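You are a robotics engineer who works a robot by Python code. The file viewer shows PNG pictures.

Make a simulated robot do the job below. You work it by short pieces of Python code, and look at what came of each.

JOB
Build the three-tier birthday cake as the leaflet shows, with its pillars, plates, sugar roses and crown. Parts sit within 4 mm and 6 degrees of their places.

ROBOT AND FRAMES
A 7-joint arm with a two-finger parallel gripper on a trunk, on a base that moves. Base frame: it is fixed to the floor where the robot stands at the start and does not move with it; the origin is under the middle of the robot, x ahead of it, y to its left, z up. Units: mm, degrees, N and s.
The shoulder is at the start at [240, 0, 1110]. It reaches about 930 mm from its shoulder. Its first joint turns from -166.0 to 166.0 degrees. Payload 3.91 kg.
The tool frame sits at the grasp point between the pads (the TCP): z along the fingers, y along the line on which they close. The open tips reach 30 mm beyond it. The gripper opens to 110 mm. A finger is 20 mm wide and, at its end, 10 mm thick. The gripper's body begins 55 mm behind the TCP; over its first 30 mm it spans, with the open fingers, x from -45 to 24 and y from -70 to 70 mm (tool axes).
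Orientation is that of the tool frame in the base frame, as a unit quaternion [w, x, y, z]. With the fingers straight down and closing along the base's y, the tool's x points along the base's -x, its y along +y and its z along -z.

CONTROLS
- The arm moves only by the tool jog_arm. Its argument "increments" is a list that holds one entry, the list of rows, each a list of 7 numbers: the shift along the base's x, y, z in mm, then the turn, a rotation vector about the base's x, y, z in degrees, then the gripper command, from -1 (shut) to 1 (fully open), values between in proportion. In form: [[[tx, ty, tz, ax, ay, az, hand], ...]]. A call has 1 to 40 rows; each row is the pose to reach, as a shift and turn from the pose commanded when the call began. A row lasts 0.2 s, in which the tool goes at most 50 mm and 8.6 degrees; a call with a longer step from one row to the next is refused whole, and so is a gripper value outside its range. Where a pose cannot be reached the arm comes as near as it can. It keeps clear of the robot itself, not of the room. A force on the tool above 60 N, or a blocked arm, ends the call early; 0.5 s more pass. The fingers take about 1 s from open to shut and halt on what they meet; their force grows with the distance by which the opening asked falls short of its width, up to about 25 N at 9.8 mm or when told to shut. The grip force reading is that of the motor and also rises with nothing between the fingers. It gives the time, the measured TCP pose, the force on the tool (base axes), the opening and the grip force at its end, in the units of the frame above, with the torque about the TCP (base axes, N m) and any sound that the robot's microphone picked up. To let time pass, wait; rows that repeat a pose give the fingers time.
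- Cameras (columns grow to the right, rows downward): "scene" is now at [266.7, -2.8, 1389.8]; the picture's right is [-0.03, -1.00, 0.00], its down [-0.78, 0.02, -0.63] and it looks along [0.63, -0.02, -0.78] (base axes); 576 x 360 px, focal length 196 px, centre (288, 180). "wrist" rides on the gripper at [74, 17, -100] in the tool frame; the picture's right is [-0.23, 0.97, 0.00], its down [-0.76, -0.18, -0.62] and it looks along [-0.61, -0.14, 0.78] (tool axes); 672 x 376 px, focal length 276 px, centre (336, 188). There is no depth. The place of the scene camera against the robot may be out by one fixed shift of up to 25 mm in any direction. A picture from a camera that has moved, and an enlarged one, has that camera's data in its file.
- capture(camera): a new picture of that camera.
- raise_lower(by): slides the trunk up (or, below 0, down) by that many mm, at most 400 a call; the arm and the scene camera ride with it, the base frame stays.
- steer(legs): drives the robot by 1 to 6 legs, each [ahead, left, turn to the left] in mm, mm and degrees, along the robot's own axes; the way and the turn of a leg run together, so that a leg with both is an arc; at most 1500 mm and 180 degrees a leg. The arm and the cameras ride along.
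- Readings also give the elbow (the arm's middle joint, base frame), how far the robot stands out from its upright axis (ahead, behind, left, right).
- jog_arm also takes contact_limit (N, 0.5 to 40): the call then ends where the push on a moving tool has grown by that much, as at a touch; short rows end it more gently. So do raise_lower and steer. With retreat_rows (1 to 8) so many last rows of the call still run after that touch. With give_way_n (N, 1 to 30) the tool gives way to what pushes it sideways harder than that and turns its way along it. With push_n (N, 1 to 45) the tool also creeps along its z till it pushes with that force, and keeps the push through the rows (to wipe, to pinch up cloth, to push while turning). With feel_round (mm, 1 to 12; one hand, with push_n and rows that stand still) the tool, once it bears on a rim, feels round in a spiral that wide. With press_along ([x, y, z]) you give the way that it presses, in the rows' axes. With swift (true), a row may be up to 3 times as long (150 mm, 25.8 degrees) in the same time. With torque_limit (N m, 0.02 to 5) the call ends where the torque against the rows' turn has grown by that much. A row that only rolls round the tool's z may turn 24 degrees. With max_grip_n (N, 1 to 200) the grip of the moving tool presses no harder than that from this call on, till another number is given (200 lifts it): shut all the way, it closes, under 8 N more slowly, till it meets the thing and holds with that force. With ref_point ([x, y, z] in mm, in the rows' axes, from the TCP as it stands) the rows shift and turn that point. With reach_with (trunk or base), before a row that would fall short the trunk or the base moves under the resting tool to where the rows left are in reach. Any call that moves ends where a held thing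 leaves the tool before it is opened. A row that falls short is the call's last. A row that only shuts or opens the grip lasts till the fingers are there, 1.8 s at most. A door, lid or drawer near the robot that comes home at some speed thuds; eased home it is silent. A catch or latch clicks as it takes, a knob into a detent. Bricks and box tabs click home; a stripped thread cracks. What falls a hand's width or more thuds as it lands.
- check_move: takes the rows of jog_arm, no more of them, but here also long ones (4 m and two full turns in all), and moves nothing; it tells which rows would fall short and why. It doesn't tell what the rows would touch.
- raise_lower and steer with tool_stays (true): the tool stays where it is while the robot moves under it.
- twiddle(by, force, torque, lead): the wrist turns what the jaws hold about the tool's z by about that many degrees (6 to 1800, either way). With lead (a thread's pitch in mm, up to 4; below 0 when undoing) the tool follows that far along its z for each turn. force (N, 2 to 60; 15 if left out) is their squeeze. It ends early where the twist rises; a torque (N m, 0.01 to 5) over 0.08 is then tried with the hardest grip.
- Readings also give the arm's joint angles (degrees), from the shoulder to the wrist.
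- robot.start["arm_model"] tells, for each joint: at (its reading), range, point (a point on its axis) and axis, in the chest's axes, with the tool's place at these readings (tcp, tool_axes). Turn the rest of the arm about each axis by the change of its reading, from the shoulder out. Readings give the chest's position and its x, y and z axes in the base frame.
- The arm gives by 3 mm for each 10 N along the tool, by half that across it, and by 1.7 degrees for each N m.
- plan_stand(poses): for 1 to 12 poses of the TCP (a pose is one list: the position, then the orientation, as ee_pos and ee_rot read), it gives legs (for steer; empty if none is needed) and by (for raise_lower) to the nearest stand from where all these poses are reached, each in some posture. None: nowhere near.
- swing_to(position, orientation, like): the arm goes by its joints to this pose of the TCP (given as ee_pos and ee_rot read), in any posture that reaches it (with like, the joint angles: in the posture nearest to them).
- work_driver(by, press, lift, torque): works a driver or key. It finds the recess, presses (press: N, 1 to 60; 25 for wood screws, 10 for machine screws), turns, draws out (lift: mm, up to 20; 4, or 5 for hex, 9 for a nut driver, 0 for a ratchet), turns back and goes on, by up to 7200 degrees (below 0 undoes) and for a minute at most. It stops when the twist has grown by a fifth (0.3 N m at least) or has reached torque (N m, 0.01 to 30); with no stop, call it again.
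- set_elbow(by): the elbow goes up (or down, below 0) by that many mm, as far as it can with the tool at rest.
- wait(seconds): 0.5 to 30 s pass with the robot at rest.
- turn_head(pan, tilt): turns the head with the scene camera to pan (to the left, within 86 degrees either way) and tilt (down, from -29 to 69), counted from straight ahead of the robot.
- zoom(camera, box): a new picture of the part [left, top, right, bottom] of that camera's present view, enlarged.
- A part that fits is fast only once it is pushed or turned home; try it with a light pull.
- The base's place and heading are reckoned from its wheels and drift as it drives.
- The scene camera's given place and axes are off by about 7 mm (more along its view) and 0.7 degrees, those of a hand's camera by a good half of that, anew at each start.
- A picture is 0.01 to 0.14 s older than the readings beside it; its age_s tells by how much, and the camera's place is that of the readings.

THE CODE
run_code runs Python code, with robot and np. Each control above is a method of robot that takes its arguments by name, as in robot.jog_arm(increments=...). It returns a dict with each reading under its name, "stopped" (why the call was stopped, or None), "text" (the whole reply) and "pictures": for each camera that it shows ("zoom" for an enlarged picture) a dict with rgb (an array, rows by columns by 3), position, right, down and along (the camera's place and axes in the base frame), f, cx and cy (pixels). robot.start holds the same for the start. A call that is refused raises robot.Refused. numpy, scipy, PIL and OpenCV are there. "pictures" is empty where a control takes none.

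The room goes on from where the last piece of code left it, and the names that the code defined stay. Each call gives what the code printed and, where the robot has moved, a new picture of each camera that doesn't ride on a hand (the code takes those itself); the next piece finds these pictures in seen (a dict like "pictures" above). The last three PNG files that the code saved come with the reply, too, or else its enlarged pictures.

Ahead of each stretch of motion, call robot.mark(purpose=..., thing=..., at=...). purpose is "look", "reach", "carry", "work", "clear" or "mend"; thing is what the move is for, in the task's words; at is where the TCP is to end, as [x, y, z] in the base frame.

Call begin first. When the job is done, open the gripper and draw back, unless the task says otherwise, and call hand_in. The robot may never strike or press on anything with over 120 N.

Request:
begin()

```text
The code runs in /workdir/runs/start0.
clock: 0.0
ee_pos: [446.2, -180.2, 1220.8]
ee_rot: [0.0, 0.0, 1.0, 0.0]
wrist_force: [0.1, -0.3, -0.1]
wrist_torque: [0.01, -0.01, -0.01]
opening: 110.0
finger_force: 0.0
joint angles: [-28.3, 111.7, 44.9, 120.7, 45.1, 112.1, 69.3]
elbow: [536.2, 133.9, 1268.0]
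trunk travel left (down, up): [-625.0, 57.0]
robot x, y, heading: [-1.3, 0.0, -0.2]
stands out: [614.0, 340.0, 340.0, 340.0]
chest position: [140.4, -0.1, 1109.3]
chest axes: [[1.0, 0.0, 0.0], [0.0, 1.0, 0.0], [0.0, 0.0, 1.0]]
head pan, tilt: [-1.7, 51.1]
at 0 s; pictures: scene
```

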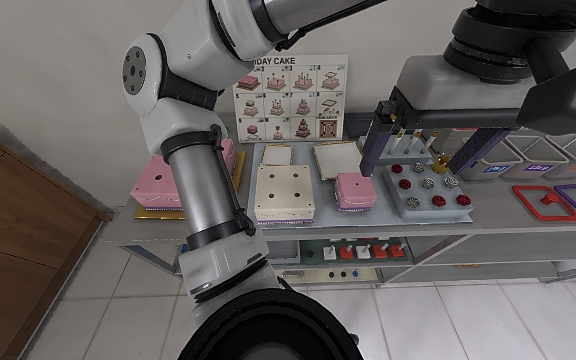

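```python
from PIL import Image
import json
def save(p,name,scale=1):
    im=Image.fromarray(np.asarray(p['rgb']).astype('uint8'))
    if scale!=1: im=im.resize((int(im.width*scale),int(im.height*scale)),Image.LANCZOS)
    im.save(name)
print({k:v for k,v in robot.start.items() if k!='pictures'})
for k,p in robot.start['pictures'].items(): print(k,{a:b for a,b in p.items() if a!='rgb'})
r=robot.zoom(camera='scene',box=[225,48,360,146]); print(r['text']); 
for k,p in r['pictures'].items(): print(k,{a:b for a,b in p.items() if a!='rgb'},p['rgb'].shape)
save(r['pictures']['zoom'],'leaf.png',2)
r=robot.capture(camera='wrist'); save(r['pictures']['wrist'],'w.png',1.5)
r=robot.capture(camera='scene'); save(r['pictures']['scene'],'s.png',2)
```

```text
{'stopped': None, 'text': 'clock: 0.0\nee_pos: [446.2, -180.2, 1220.8]\nee_rot: [0.0, 0.0, 1.0, 0.0]\nwrist_force: [0.1, -0.3, -0.1]\nwrist_torque: [0.01, -0.01, -0.01]\nopening: 110.0\nfinger_force: 0.0\njoint angles: [-28.3, 111.7, 44.9, 120.7, 45.1, 112.1, 69.3]\nelbow: [536.2, 133.9, 1268.0]\ntrunk travel left (down, up): [-625.0, 57.0]\nrobot x, y, heading: [-1.3, 0.0, -0.2]\nstands out: [614.0, 340.0, 340.0, 340.0]\nchest position: [140.4, -0.1, 1109.3]\nchest axes: [[1.0, 0.0, 0.0], [0.0, 1.0, 0.0], [0.0, 0.0, 1.0]]\nhead pan, tilt: [-1.7, 51.1]', 'clock': 0.0, 'ee_pos': [446.2, -180.2, 1220.8], 'ee_rot': [0.0, 0.0, 1.0, 0.0], 'wrist_force': [0.1, -0.3, -0.1], 'wrist_torque': [0.01, -0.01, -0.01], 'opening': 110.0, 'finger_force': 0.0, 'joint angles': [-28.3, 111.7, 44.9, 120.7, 45.1, 112.1, 69.3], 'elbow': [536.2, 133.9, 1268.0], 'trunk travel left (down, up)': [-625.0, 57.0], 'robot x, y, heading': [-1.3, 0.0, -0.2], 'stands out': [614.0, 340.0, 340.0, 340.0], 'chest position': [140.4, -0.1, 1109.3], 'chest axes': [[1.0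, 0.0, 0.0], [0.0, 1.0, 0.0], [0.0, 0.0, 1.0]], 'head pan, tilt': [-1.7, 51.1], 'arm_model': {'at': [-28.32, 111.74, 44.9, 120.73, 45.05, 112.08, 69.26], 'range': [[-164.0, 164.0], [-66.0, 124.0], [-147.0, 147.0], [2.0, 147.0], [-164.0, 164.0], [-115.0, 115.0], [-172.0, 172.0]], 'point': [[100.0, 0.0, 100.0], [100.0, 0.0, 0.0], [188.3, 47.6, 40.0], [398.0, 132.3, 156.6], [386.9, 32.4, 223.0], [306.4, -179.7, 315.1], [306.4, -179.7, 245.1]], 'axis': [[0.0, 0.0, -1.0], [0.4743, -0.8803, 0.0], [0.8177, 0.4406, 0.3704], [0.5661, -0.4995, -0.6557], [-0.3286, -0.8663, 0.3762], [0.935, -0.3546, 0.0001], [0.0, -0.0004, -1.0]], 'slides': [False, False, False, False, False, False, False], 'tcp': [306.4, -179.7, 110.1], 'tool_axes': [[-1.0, 0.0005, 0.0], [0.0005, 1.0, -0.0004], [0.0, -0.0004, -1.0]]}}
scene {'position': array([ 266.7,   -2.8, 1389.8]), 'right': array([-0.0291, -0.9996,  0.    ]), 'down': array([-0.7782,  0.0227, -0.6276]), 'along': array([ 0.6274, -0.0183, -0.7785]), 'f': 196.1, 'cx': 288.0, 'cy': 180.0, 'age_s': 0.033}
wrist {'position': array([ 373.7, -162.1, 1320.7]), 'right': array([ 2.276e-01,  9.737e-01, -3.000e-04]), 'down': array([ 0.7616, -0.1778,  0.6232]), 'along': array([ 0.6068, -0.1421, -0.782 ]), 'f': 275.9, 'cx': 336.0, 'cy': 188.0, 'age_s': 0.044}
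3.67 times; it has an f, cx and cy of its own
zoom {'position': array([ 266.7,   -2.8, 1389.8]), 'right': array([-0.0291, -0.9996,  0.    ]), 'down': array([-0.7782,  0.0227, -0.6276]), 'along': array([ 0.6274, -0.0183, -0.7785]), 'f': 720.4, 'cx': 271.5, 'cy': 484.9, 'age_s': 0.033} (360, 576, 3)
at 0 s; pictures: leaf.png, w.png, s.png
```

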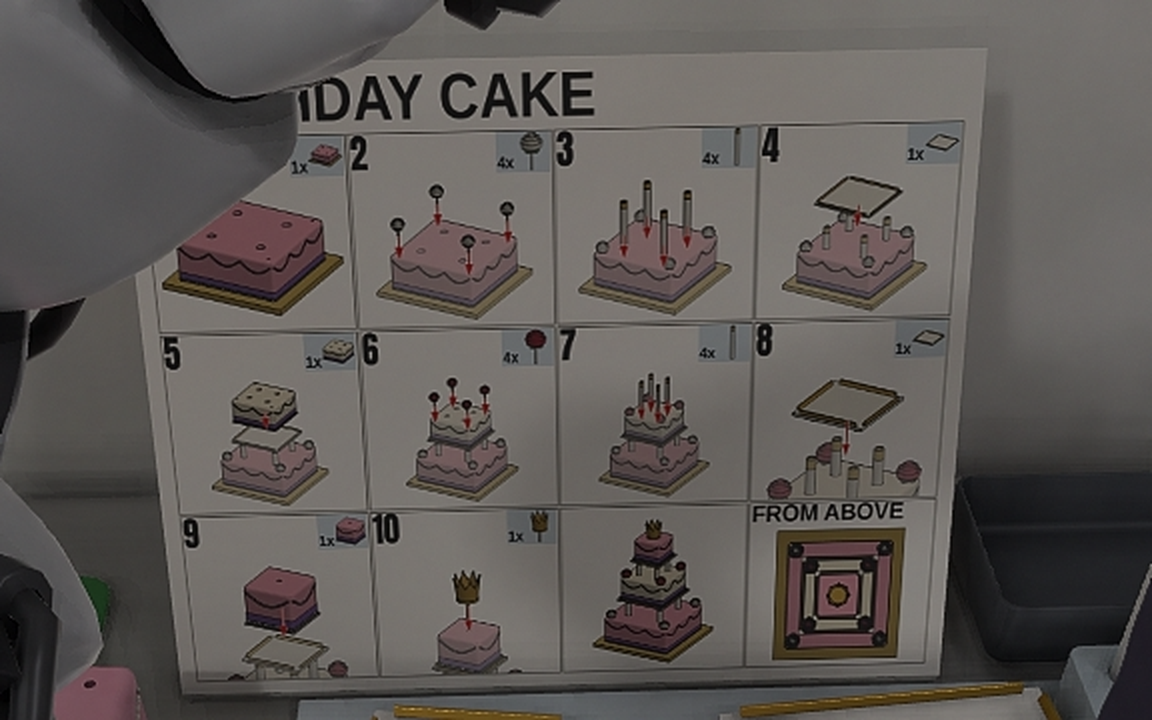

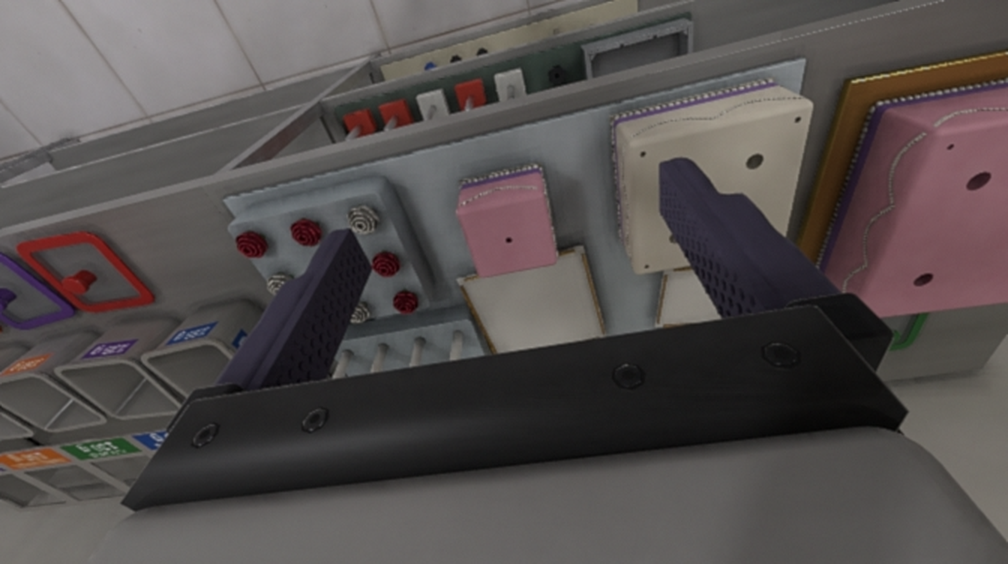

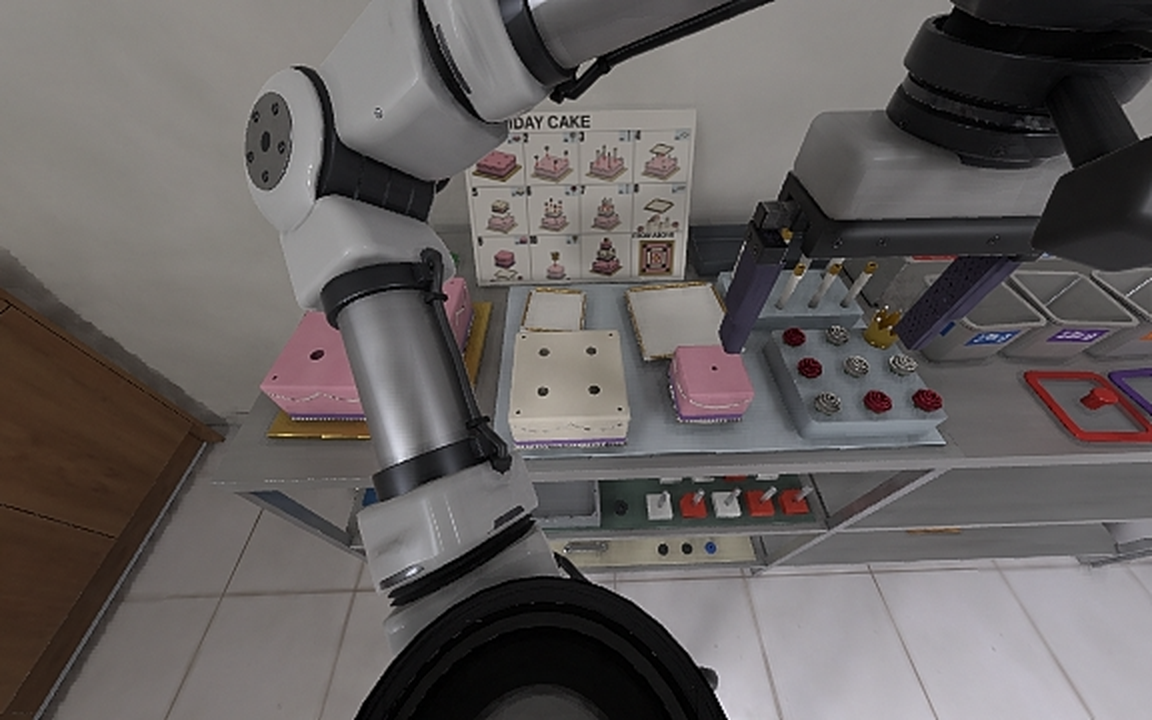

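```python
def bright(p,name,scale=2,g=0.7):
    a=np.asarray(p['rgb']).astype(float)/255
    a=(a**g*255).clip(0,255)
    im=Image.fromarray(a.astype('uint8')); im=im.resize((int(im.width*scale),int(im.height*scale)),Image.LANCZOS); im.save(name)
def zm(cam,box,name=None,scale=2,g=0.75):
    r=robot.zoom(camera=cam,box=[float(b) for b in box]); p=r['pictures']['zoom']
    if name: bright(p,name,scale,g)
    return p
zm('scene',[230,62,300,106],'a.png')
zm('scene',[285,60,355,104],'b.png')
zm('scene',[285,100,355,144],'c.png')
```

```text
at 0 s; pictures: a.png, b.png, c.png
```

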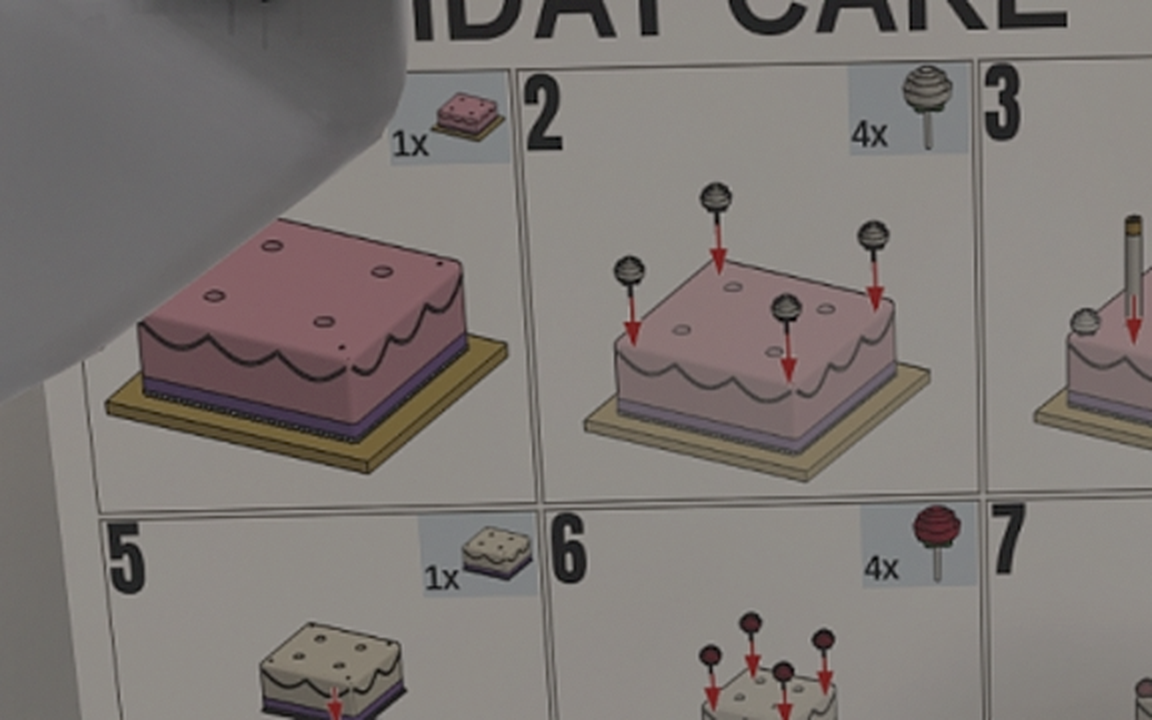

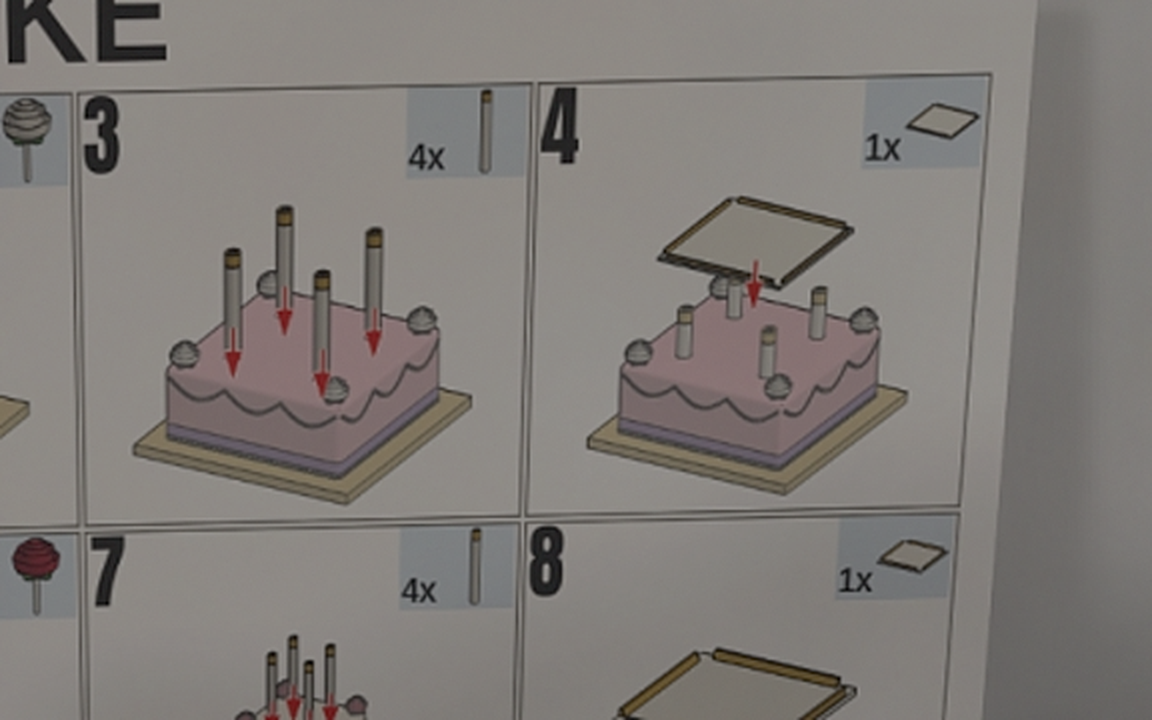

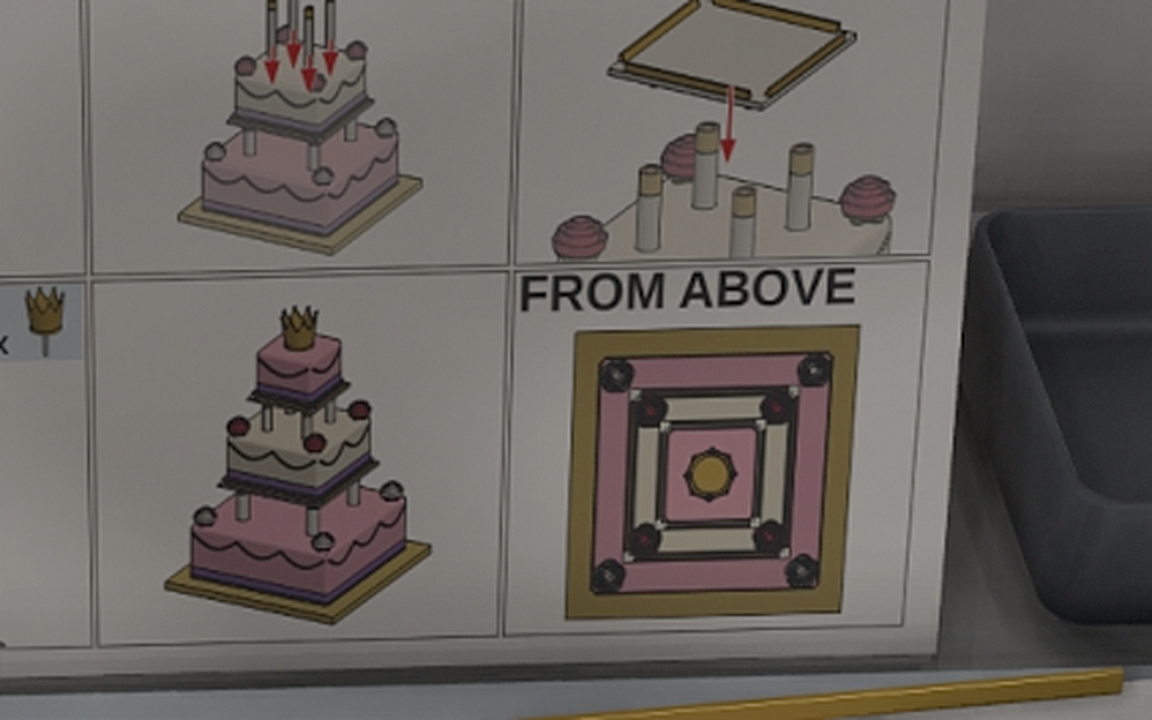

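```python
zm('scene',[230,98,300,142],'a.png')
zm('scene',[355,120,485,225],'b.png')
zm('scene',[245,135,385,228],'c.png')
```

```text
at 0 s; pictures: a.png, b.png, c.png
```

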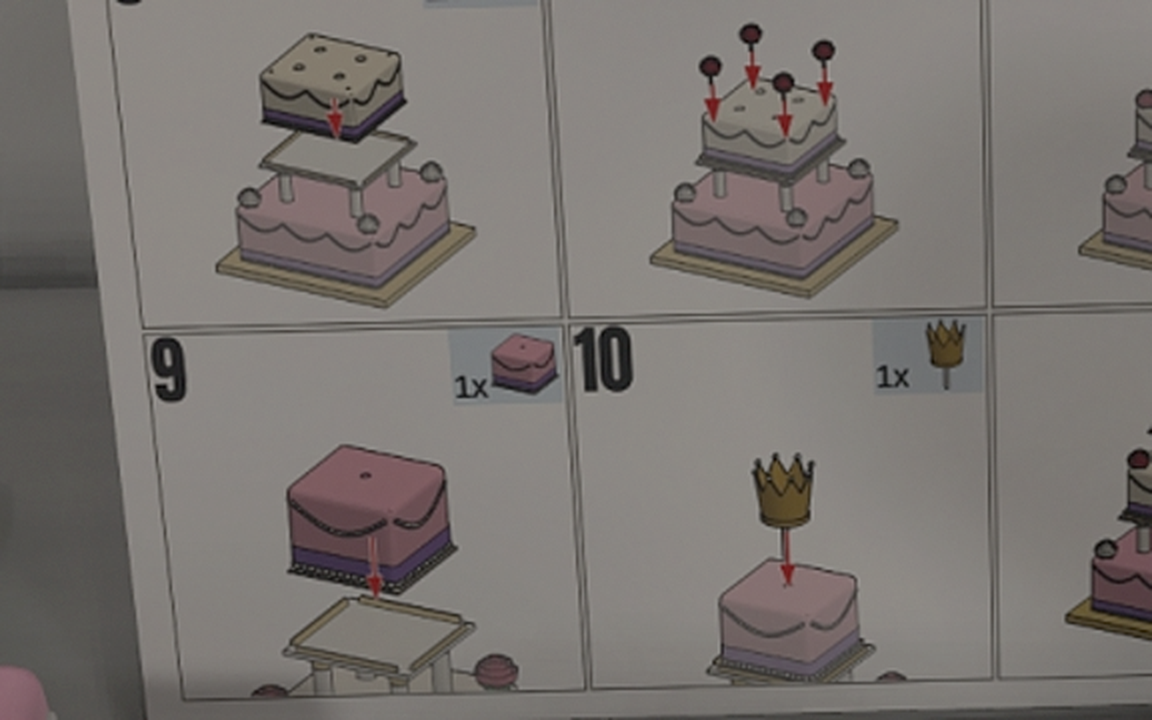

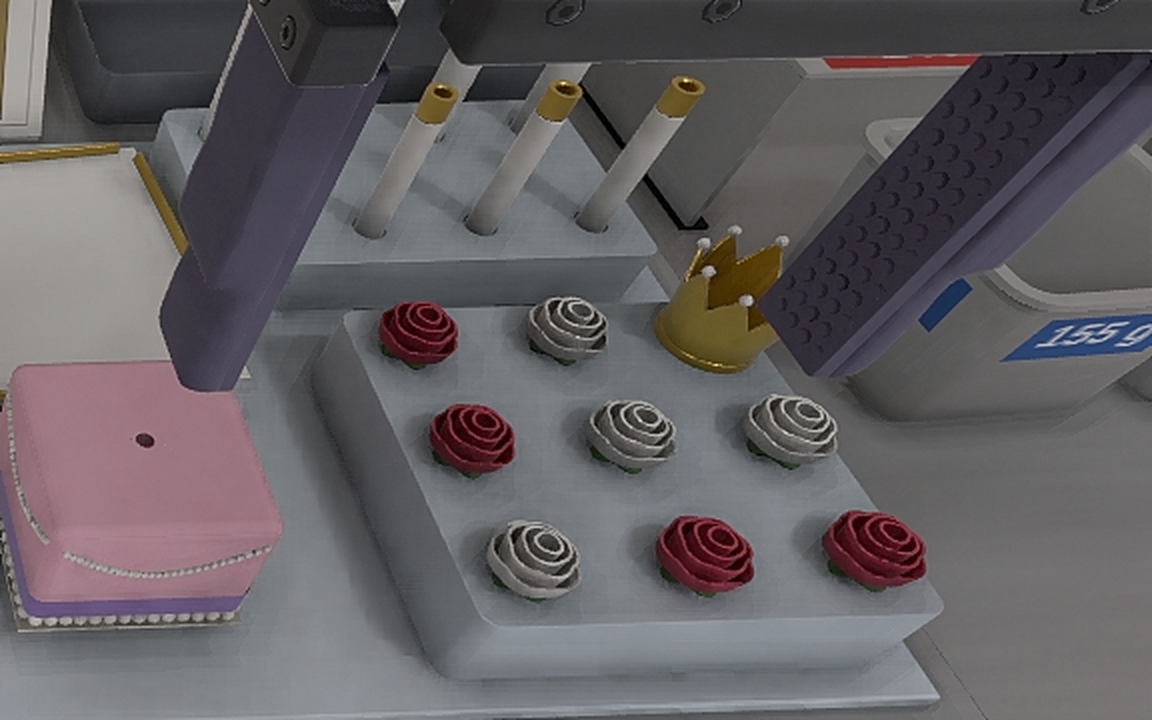

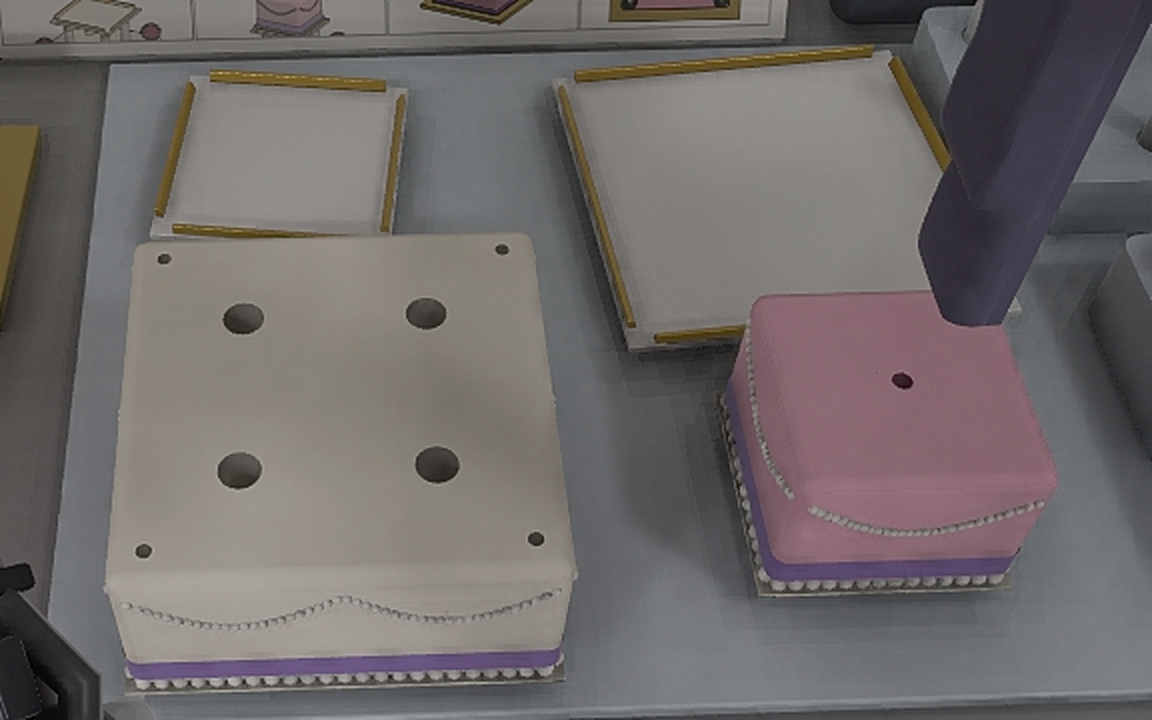

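```python
from scipy.spatial.transform import Rotation as R
from scipy.optimize import least_squares
import cv2
def ray(p,u,v):
    d=np.array(p['along'])+ (u-p['cx'])/p['f']*np.array(p['right'])+(v-p['cy'])/p['f']*np.array(p['down'])
    return np.array(p['position'],float), d/np.linalg.norm(d)
def onz(p,u,v,z):
    o,d=ray(p,u,v); return o+d*(z-o[2])/d[2]
def proj(p,X):
    q=np.array(X,float)-np.array(p['position']); w=q@np.array(p['along'])
    return np.array([p['cx']+p['f']*(q@np.array(p['right']))/w, p['cy']+p['f']*(q@np.array(p['down']))/w]).T
def tri(obs):
    A=np.zeros((3,3));b=np.zeros(3);rs=[]
    for p,u,v in obs:
        o,d=ray(p,u,v);M=np.eye(3)-np.outer(d,d);A+=M;b+=M@o;rs.append((o,M))
    X=np.linalg.solve(A,b); return X,[round(float(np.linalg.norm(M@(X-o))),2) for o,M in rs]
np.set_printoptions(precision=1,suppress=True)
S_c=zm('scene',[245,135,385,228])
S_b=zm('scene',[355,120,485,225])
W1=zm('wrist',[290,30,560,200],'a.png')
W2=zm('wrist',[130,90,340,260],'b.png')
W3=zm('wrist',[500,20,672,230],'c.png')
print(W1['rgb'].shape,W2['rgb'].shape,W3['rgb'].shape)
```

```text
(376, 672, 3) (376, 672, 3) (376, 672, 3)
at 0 s; pictures: a.png, b.png, c.png
```

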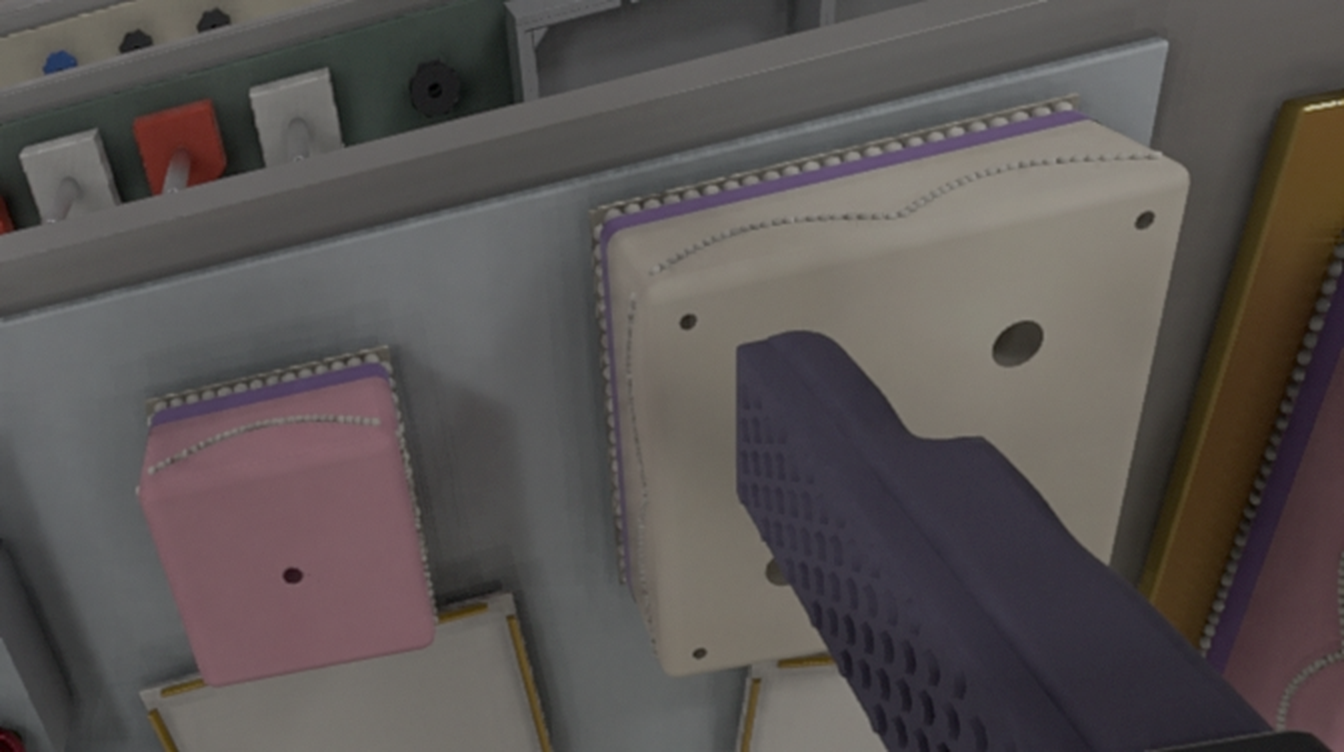

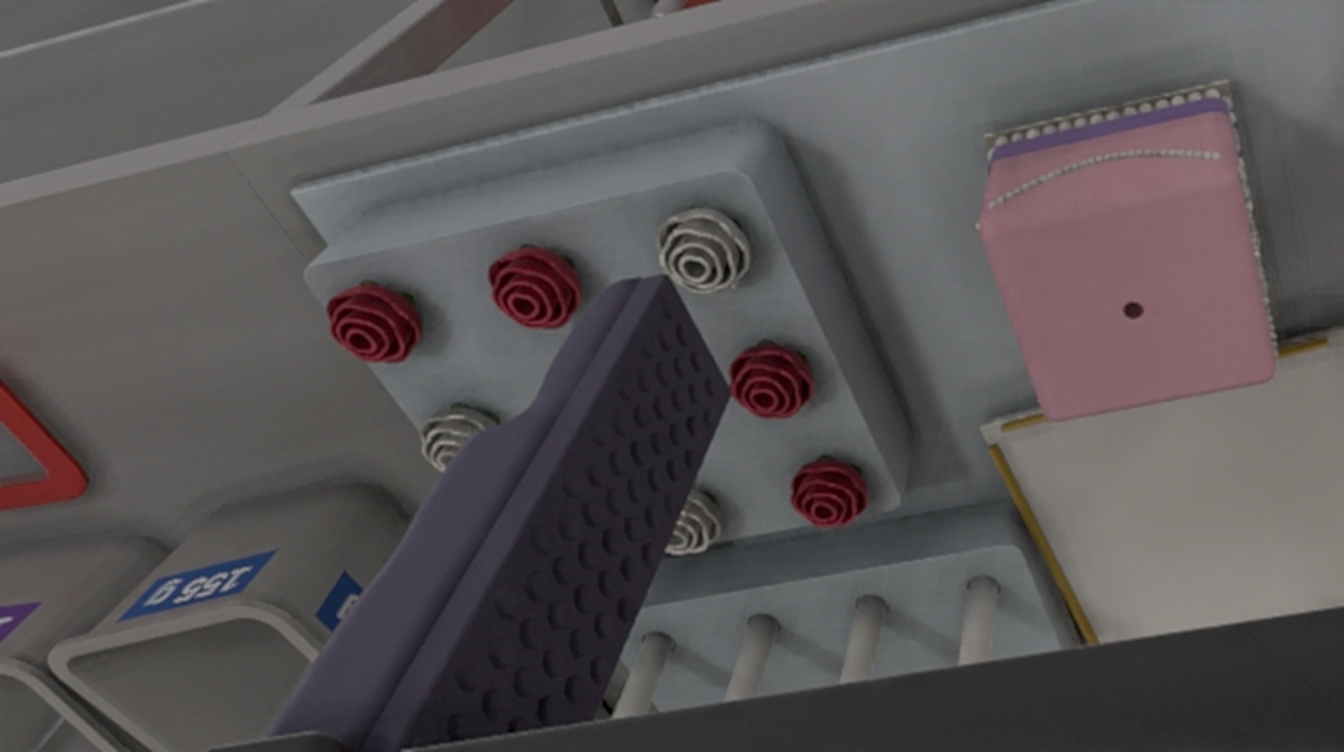

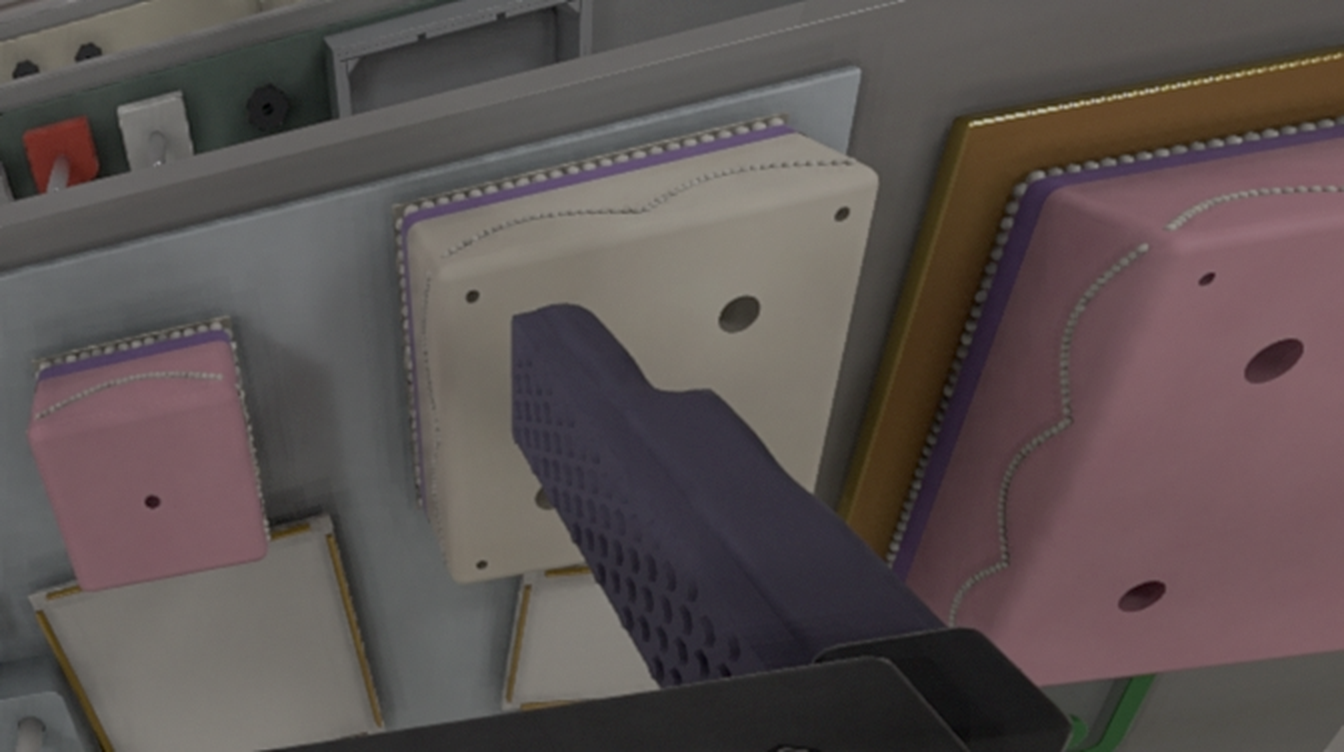

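```python
def T2(pa,a,pb,b): return tri([(pa,a[0]/2,a[1]/2),(pb,b[0]/2,b[1]/2)])
prs={'top hole':((903,381),(293,575)),'mid NR':((536,539),(688,321)),'mid NL':((143,551),(1144,220)),'mid FR':((502,249),(699,653)),'mid pil NL':((239,470),(1018,343)),
'mid board NR':((566,679),(590,210)),'mid board NL':((125,693),(1076,95)),'top board NL':((757,598),(388,346)),'top board NR':((1011,588),(146,402)),'plate NL':((629,348),(512,594)),'plate NR':((1021,312),(141,692))}
for k,(a,b) in prs.items(): print(k,T2(S_c,a,W1,b))
prs={'rose w NL':((548,543),(697,268)),'rose r Nmid':((722,540),(522,304)),'rose r NR':((890,535),(362,339)),'rose r ML':((487,421),(767,398)),'rose r FL':((432,316),(827,510)),'mat NR':((940,698),(291,189)),'block NL':((490,625),(743,172)),'block NR':((942,607),(306,270)),'pil3':((594,218),(655,645)),'pil2':((482,222),(763,627)),'pil1':((371,226),(872,607))}
for k,(a,b) in prs.items(): print(k,T2(S_b,a,W2,b))
```

```text
top hole (array([ 611.1, -213.4,  939.3]), [2.42, 2.42])
mid NR (array([546.9, -69. , 937.8]), [2.36, 2.36])
mid NL (array([546.5,  67.5, 937.1]), [2.39, 2.39])
mid FR (array([680. , -68.6, 941.7]), [2.02, 2.02])
mid pil NL (array([578.4,  34.8, 938.6]), [2.28, 2.28])
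mid board NR (array([530. , -84.7, 864.8]), [2.7, 2.7])
mid board NL (array([531. ,  82.2, 860.5]), [2.46, 2.46])
top board NL (array([ 565.2, -164.8,  860.7]), [3.05, 3.05])
top board NR (array([ 562.4, -262.3,  868.8]), [3.39, 3.39])
plate NL (array([ 687.8, -130.5,  867.5]), [2.64, 2.64])
plate NR (array([ 694.3, -303.4,  879.1]), [3.09, 3.09])
rose w NL (array([ 563.4, -369.9,  926.9]), [3.46, 3.46])
rose r Nmid (array([ 564.3, -443.9,  924.3]), [3.6, 3.6])
rose r NR (array([ 565.1, -514.8,  923.5]), [3.93, 3.93])
rose r ML (array([ 617.2, -361.3,  940.1]), [3.1, 3.1])
rose r FL (array([ 671.8, -356.2,  947.4]), [2.81, 2.81])
mat NR (array([ 523.6, -558.1,  856.7]), [4.78, 4.78])
block NL (array([ 541.8, -349.5,  899.6]), [3.96, 3.96])
block NR (array([ 538. , -528.7,  910.4]), [4.24, 4.24])
pil3 (array([ 751.7, -478.3,  927.9]), [1.63, 1.63])
pil2 (array([ 757.9, -427.5,  921.1]), [1.87, 1.87])
pil1 (array([ 762.8, -375. ,  915. ]), [1.72, 1.72])
at 0 s; pictures: none, as the robot has not moved
```

```python
zm('scene',[236,122,272,144],'a.png',g=0.6)
zm('scene',[300,135,396,195],'b.png')
zm('scene',[110,130,254,230],'c.png')
```

```text
at 0 s; pictures: a.png, b.png, c.png
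```

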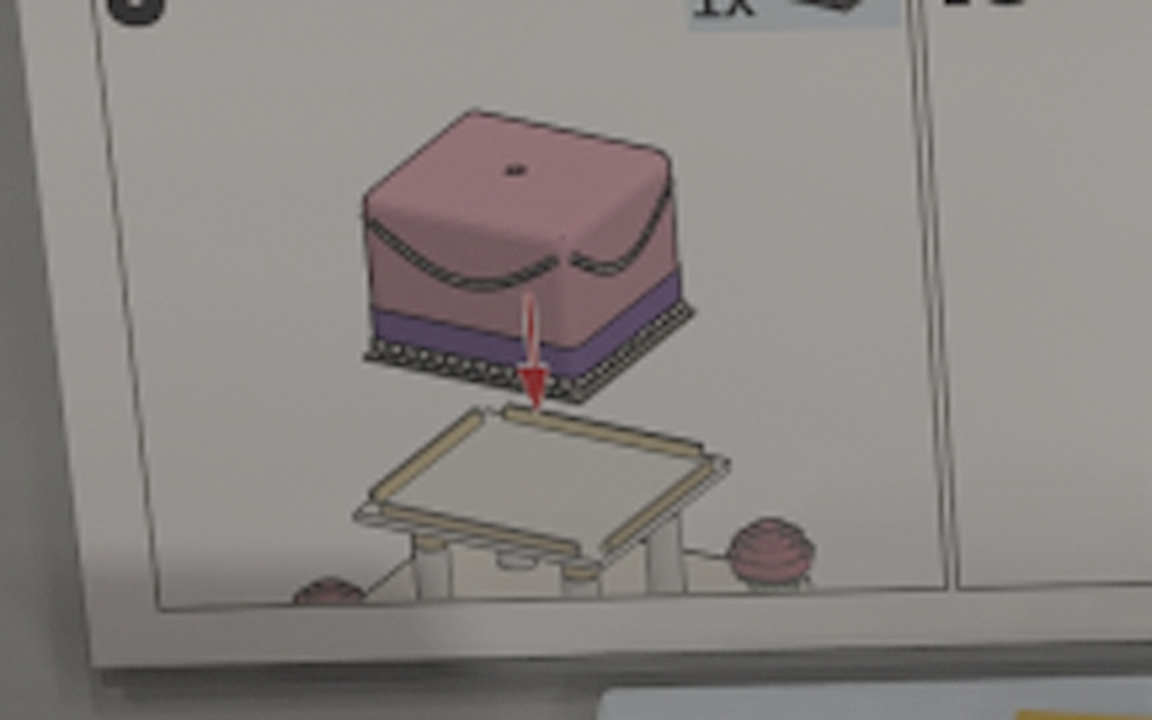

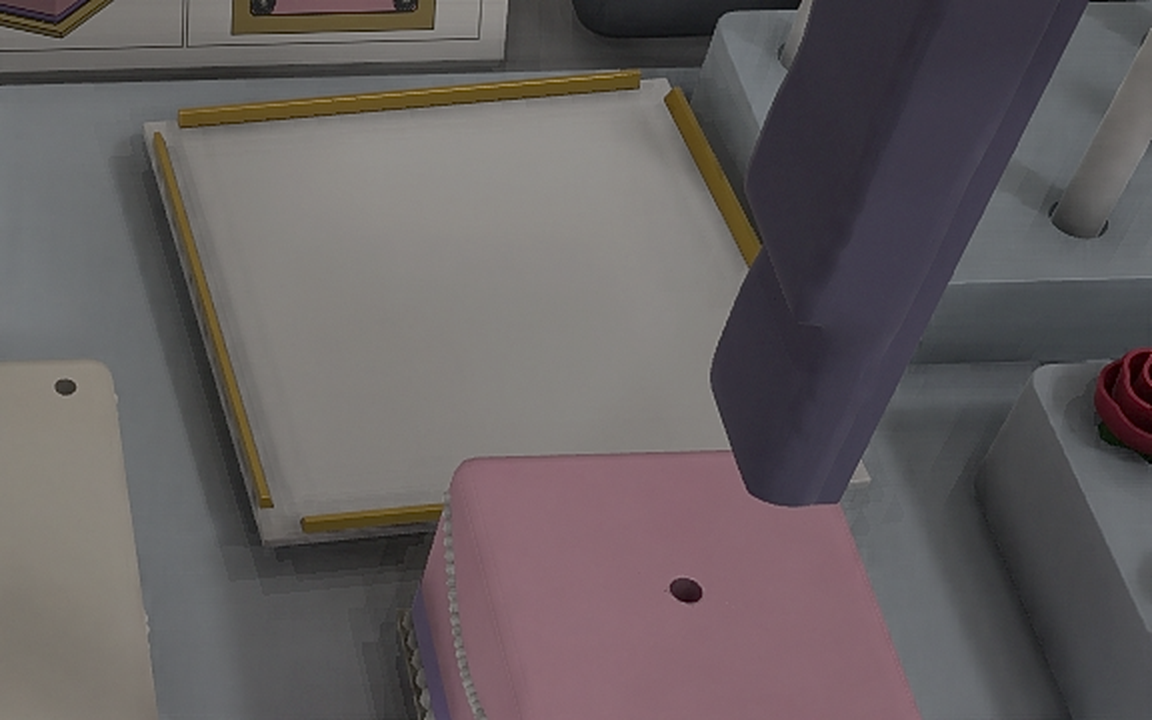

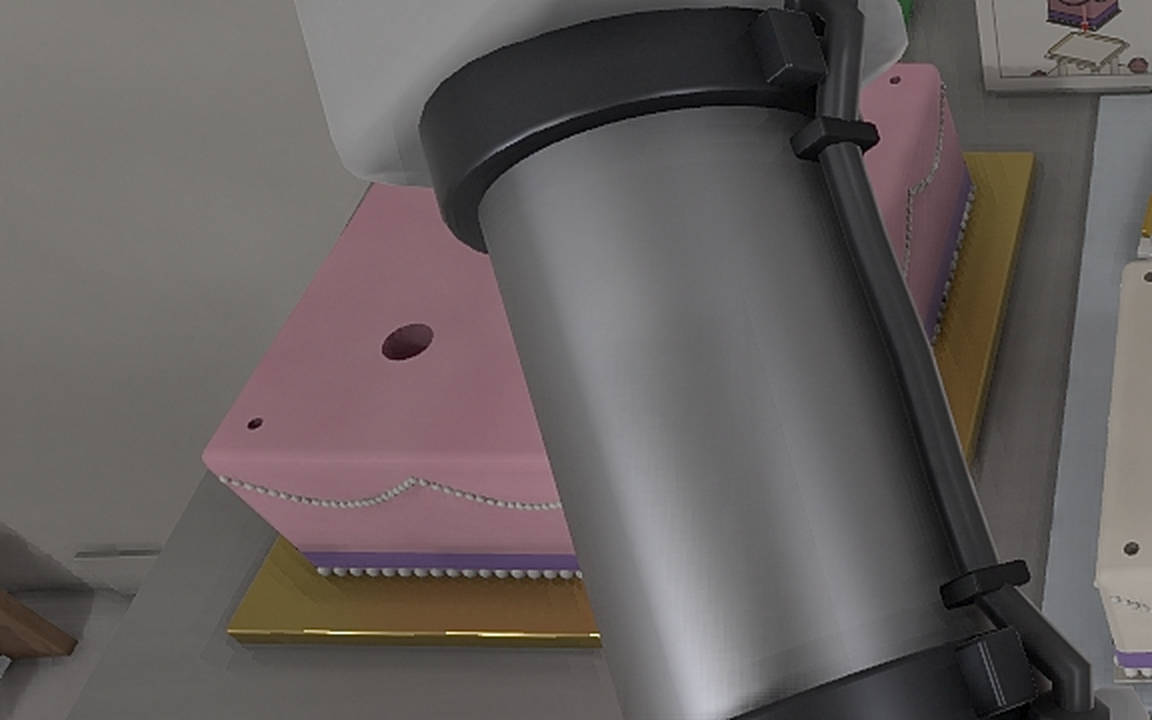

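```python
import time, pickle
SZ={'scene':(576,360),'wrist':(672,376)}
ST={'r':robot.start}
def hires(cam,box=None,k=4):
    W,H=SZ[cam]
    if box is None: box=[0,0,W,H]
    tw,th=W/k,H/k
    nx=int(np.ceil((box[2]-box[0])/tw-1e-6)); ny=int(np.ceil((box[3]-box[1])/th-1e-6))
    x0=min(max(0,box[0]),W-nx*tw); y0=min(max(0,box[1]),H-ny*th)
    img=np.zeros((ny*H,nx*W,3),np.uint8); out=None
    for j in range(ny):
        for i in range(nx):
            p=robot.zoom(camera=cam,box=[float(x0+i*tw),float(y0+j*th),float(x0+(i+1)*tw),float(y0+(j+1)*th)])['pictures']['zoom']
            img[j*H:(j+1)*H,i*W:(i+1)*W]=p['rgb']
            if out is None: out={a:b for a,b in p.items() if a!='rgb'}
            else:
                e=abs(p['cx']+i*W-out['cx'])+abs(p['cy']+j*H-out['cy'])
                if e>0.3: print('tile mismatch',i,j,e)
    out['rgb']=img; out['cam']=cam; out['ee_pos']=np.array(ST['r']['ee_pos']); out['ee_rot']=np.array(ST['r']['ee_rot']); out['opening']=ST['r']['opening']
    return out
t=time.time()
PIC={}
PIC['s0']=hires('scene',[96,60,480,240],6); print(time.time()-t)
PIC['w0']=hires('wrist',[0,0,672,282],4); print(time.time()-t)
for k,p in PIC.items(): print(k,p['rgb'].shape,p['f'],p['cx'],p['cy'],p['position'],[list(p[a]) for a in('right','down','along')])
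bright(PIC['s0'],'a.png',0.6); bright(PIC['w0'],'b.png',0.55)
```

```text
6.358431577682495
12.812829494476318
s0 (1080, 2304, 3) 1176.7 1152.0 720.0 [ 266.7   -2.8 1389.8] [[np.float64(-0.0291), np.float64(-0.9996), np.float64(0.0)], [np.float64(-0.7782), np.float64(0.0227), np.float64(-0.6276)], [np.float64(0.6274), np.float64(-0.0183), np.float64(-0.7785)]]
w0 (1128, 2688, 3) 1103.6 1344.0 752.0 [ 373.7 -162.1 1320.7] [[np.float64(0.2276), np.float64(0.9737), np.float64(-0.0003)], [np.float64(0.7616), np.float64(-0.1778), np.float64(0.6232)], [np.float64(0.6068), np.float64(-0.1421), np.float64(-0.782)]]
at 0 s; pictures: a.png, b.png
```

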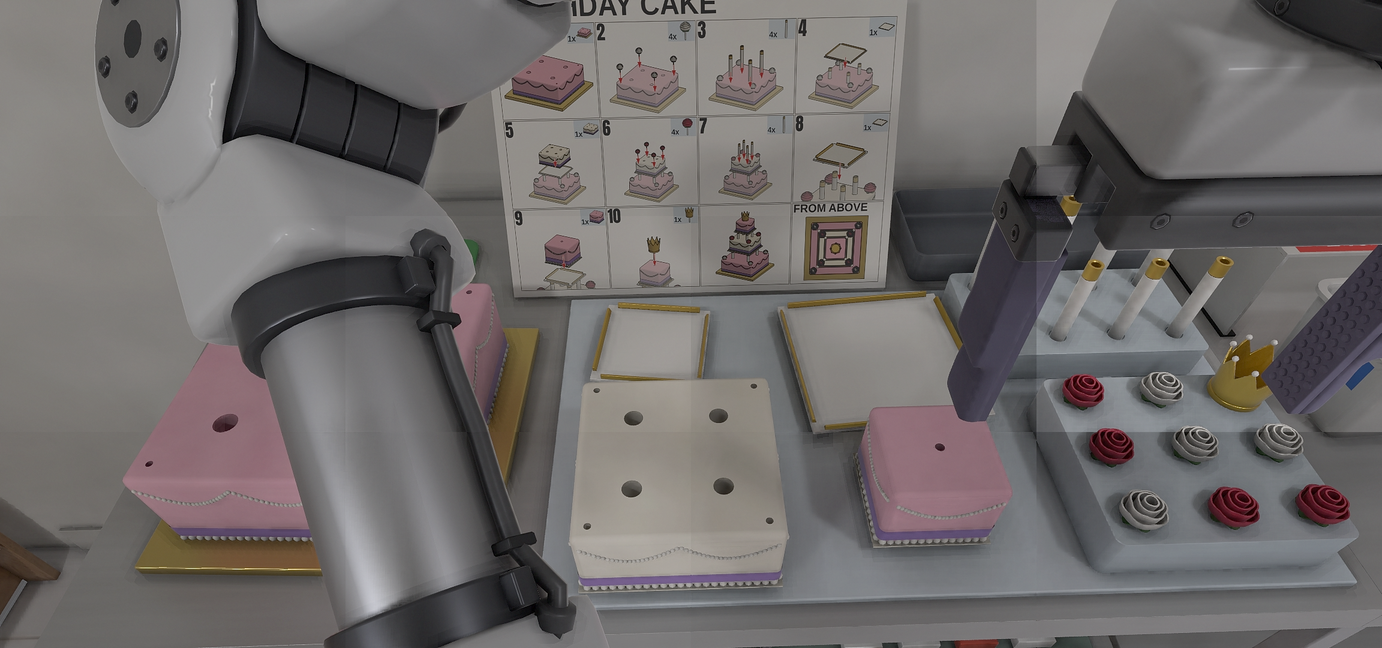

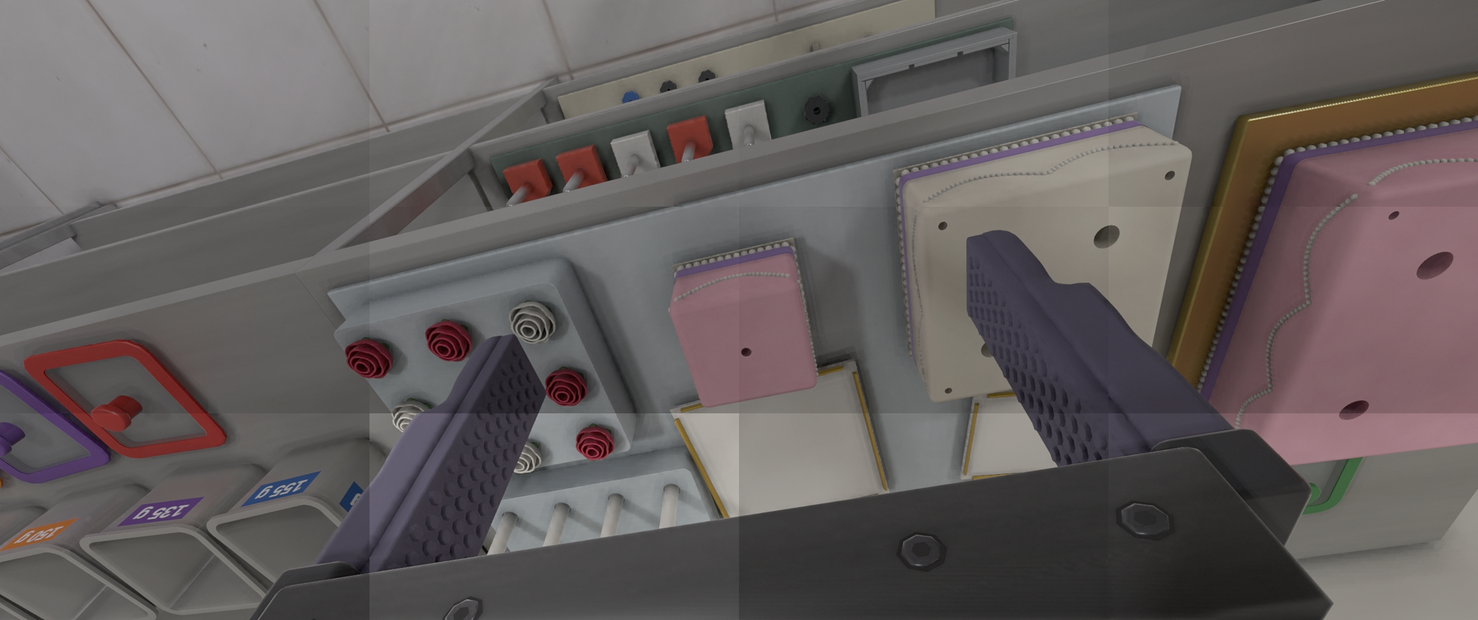

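```python
from scipy.spatial.transform import Slerp
def q2R(q): return R.from_quat([q[1],q[2],q[3],q[0]])
def R2q(r):
    x,y,z,w=r.as_quat(); return [float(w),float(x),float(y),float(z)]
RD=q2R([0,0,1,0])
def Rz(a): return R.from_euler('z',a,degrees=True)
def Ry(a): return R.from_euler('y',a,degrees=True)
def Rx(a): return R.from_euler('x',a,degrees=True)
CMD={'p':np.array(robot.start['ee_pos'],float),'R':RD,'g':110.0}
def g2h(w): return float(np.clip(w/55-1,-1,1))
def plan(wps,vmax=45,acc=14,blend=60,vend=None):
    """wps: list of (pos,rot or None,opening or None). returns list of (p,R,g)"""
    P=[CMD['p'].copy()];Q=[CMD['R']];G=[CMD['g']]
    for w in wps:
        P.append(np.array(w[0],float));Q.append(w[1] if len(w)>1 and w[1] is not None else Q[-1]);G.append(w[2] if len(w)>2 and w[2] is not None else G[-1])
    P=np.array(P);n=len(P)
    L=np.array([max(np.linalg.norm(P[i+1]-P[i]),np.degrees((Q[i+1]*Q[i].inv()).magnitude())*5.8,1e-3) for i in range(n-1)])
    S=np.r_[0,np.cumsum(L)]
    ss=np.linspace(0,S[-1],max(200,int(S[-1]*2)))
    def lin(s): return np.array([np.interp(s,S,P[:,k]) for k in range(3)]).T
    pts=lin(ss)
    for i in range(1,n-1):
        b=min(blend,L[i-1]/2,L[i]/2)
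        m=(ss>S[i]-b)&(ss<S[i]+b); t=((ss[m]-S[i]+b)/(2*b))[:,None]
        pts[m]=(1-t)**2*lin(S[i]-b)+2*t*(1-t)*P[i]+t**2*lin(S[i]+b)
    # speed profile (mm per row)
    v=np.minimum(vmax,np.minimum(np.sqrt(2*acc*(ss+0.5)),np.sqrt(2*acc*(vend or 0.7)*(S[-1]-ss+0.5))))
    tt=np.r_[0,np.cumsum(np.diff(ss)/(0.5*(v[1:]+v[:-1])))]
    N=max(1,int(np.ceil(tt[-1]))); sr=np.interp(np.linspace(0,tt[-1],N+1)[1:],tt,ss)
    sl=Slerp(S,R.concatenate(Q))
    return [(np.array([np.interp(s,ss,pts[:,k]) for k in range(3)]),sl(min(s,S[-1])),float(np.interp(s,S,G))) for s in sr]
def torows(path):
    return [[*map(float,p-CMD['p']),*map(float,np.degrees((r*CMD['R'].inv()).as_rotvec())),g2h(g)] for p,r,g in path]
LOG=[]
def report(r,tag=''):
    ST['r']=r
    e=np.array(r['ee_pos'])-CMD['p']; er=np.degrees((q2R(r['ee_rot'])*CMD['R'].inv()).as_rotvec())
    LOG.append((tag,CMD['p'].copy(),CMD['R'],{k:v for k,v in r.items() if k!='pictures'}))
    print(f"{tag} t={r['clock']} pos={r['ee_pos']} err={np.round(e,1)} rerr={np.round(er,2).tolist()} F={r['wrist_force']} T={r['wrist_torque']} op={r['opening']} ff={r['finger_force']} stop={r['stopped']}")
    known=('clock','ee_pos','ee_rot','wrist_force','wrist_torque','opening','finger_force','joint angles','elbow','trunk travel','robot x, y','stands out','chest','head pan')
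    ex=[l for l in r['text'].split('\n') if not l.startswith(known)]
    if ex: print('   ',' | '.join(ex))
def run(path,tag='',**kw):
    r=None
    for i in range(0,len(path),40):
        ch=path[i:i+40]
        r=robot.jog_arm(increments=[torows(ch)],**kw)
        CMD['g']=ch[-1][2]
        if r['stopped'] or 'push_n' in kw or 'give_way_n' in kw:
            CMD['p']=np.array(r['ee_pos'],float); CMD['R']=q2R(r['ee_rot']) if 'give_way_n' in kw else ch[-1][1]
            if r['stopped']: break
        else: CMD['p']=ch[-1][0].copy(); CMD['R']=ch[-1][1]
    report(r,tag); return r
def go(wps,tag='',vmax=45,acc=14,blend=60,hold=0,**kw):
    path=plan(wps,vmax,acc,blend); path+= [path[-1]]*hold
    return run(path,tag,**kw)
def chk(wps):
    path=plan(wps); 
    if len(path)>40: path=[path[int(i)] for i in np.linspace(0,len(path)-1,40)]
    r=robot.check_move(increments=[torows(path)]); print(r['text']); return r
def mark(purpose,thing,at): robot.mark(purpose=purpose,thing=thing,at=[float(a) for a in at])
chk([((555,-350,1060),RD,56)])
mark('reach','white sugar rose',(555,-355,930))
r=go([((555,-350,1060),RD,56)],'hover')
print(r['text']); print(r['pictures'].keys())
PIC['w1']=hires('wrist',[0,0,672,282],4); bright(PIC['w1'],'b.png',0.55)
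PIC['s1']=hires('scene',[96,60,480,240],6); bright(PIC['s1'],'a.png',0.6)
print(PIC['w1']['position']-PIC['w1']['ee_pos'],PIC['s1']['position'])
```

```text
every row is in reach
hover t=2.9 pos=[554.8, -349.9, 1058.9] err=[-0.2  0.1 -1.1] rerr=[0.11, 0.0, -0.11] F=[-0.5, -0.2, -0.2] T=[0.01, 0.03, 0.0] op=59.9 ff=0.0 stop=None
    joints allow a turn about the tool's z of: [90.0, -260.0]
clock: 2.9
ee_pos: [554.8, -349.9, 1058.9]
ee_rot: [0.0, 0.001, 1.0, 0.001]
wrist_force: [-0.5, -0.2, -0.2]
wrist_torque: [0.01, 0.03, 0.0]
opening: 59.9
finger_force: 0.0
joint angles: [-6.3, 103.4, 77.3, 104.7, 73.6, 98.6, 79.0]
elbow: [589.2, 4.7, 1201.6]
joints allow a turn about the tool's z of: [90.0, -260.0]
trunk travel left (down, up): [-625.0, 57.0]
robot x, y, heading: [-1.3, 0.0, -0.2]
stands out: [655.0, 340.0, 340.0, 406.0]
chest position: [140.4, -0.1, 1109.3]
chest axes: [[1.0, 0.0, 0.0], [0.0, 1.0, 0.0], [0.0, 0.0, 1.0]]
head pan, tilt: [-1.7, 51.1]
dict_keys([])
[-72.7  16.6 100.9] [ 266.7   -2.8 1389.8]
at 3 s; pictures: scene, b.png, a.png
```

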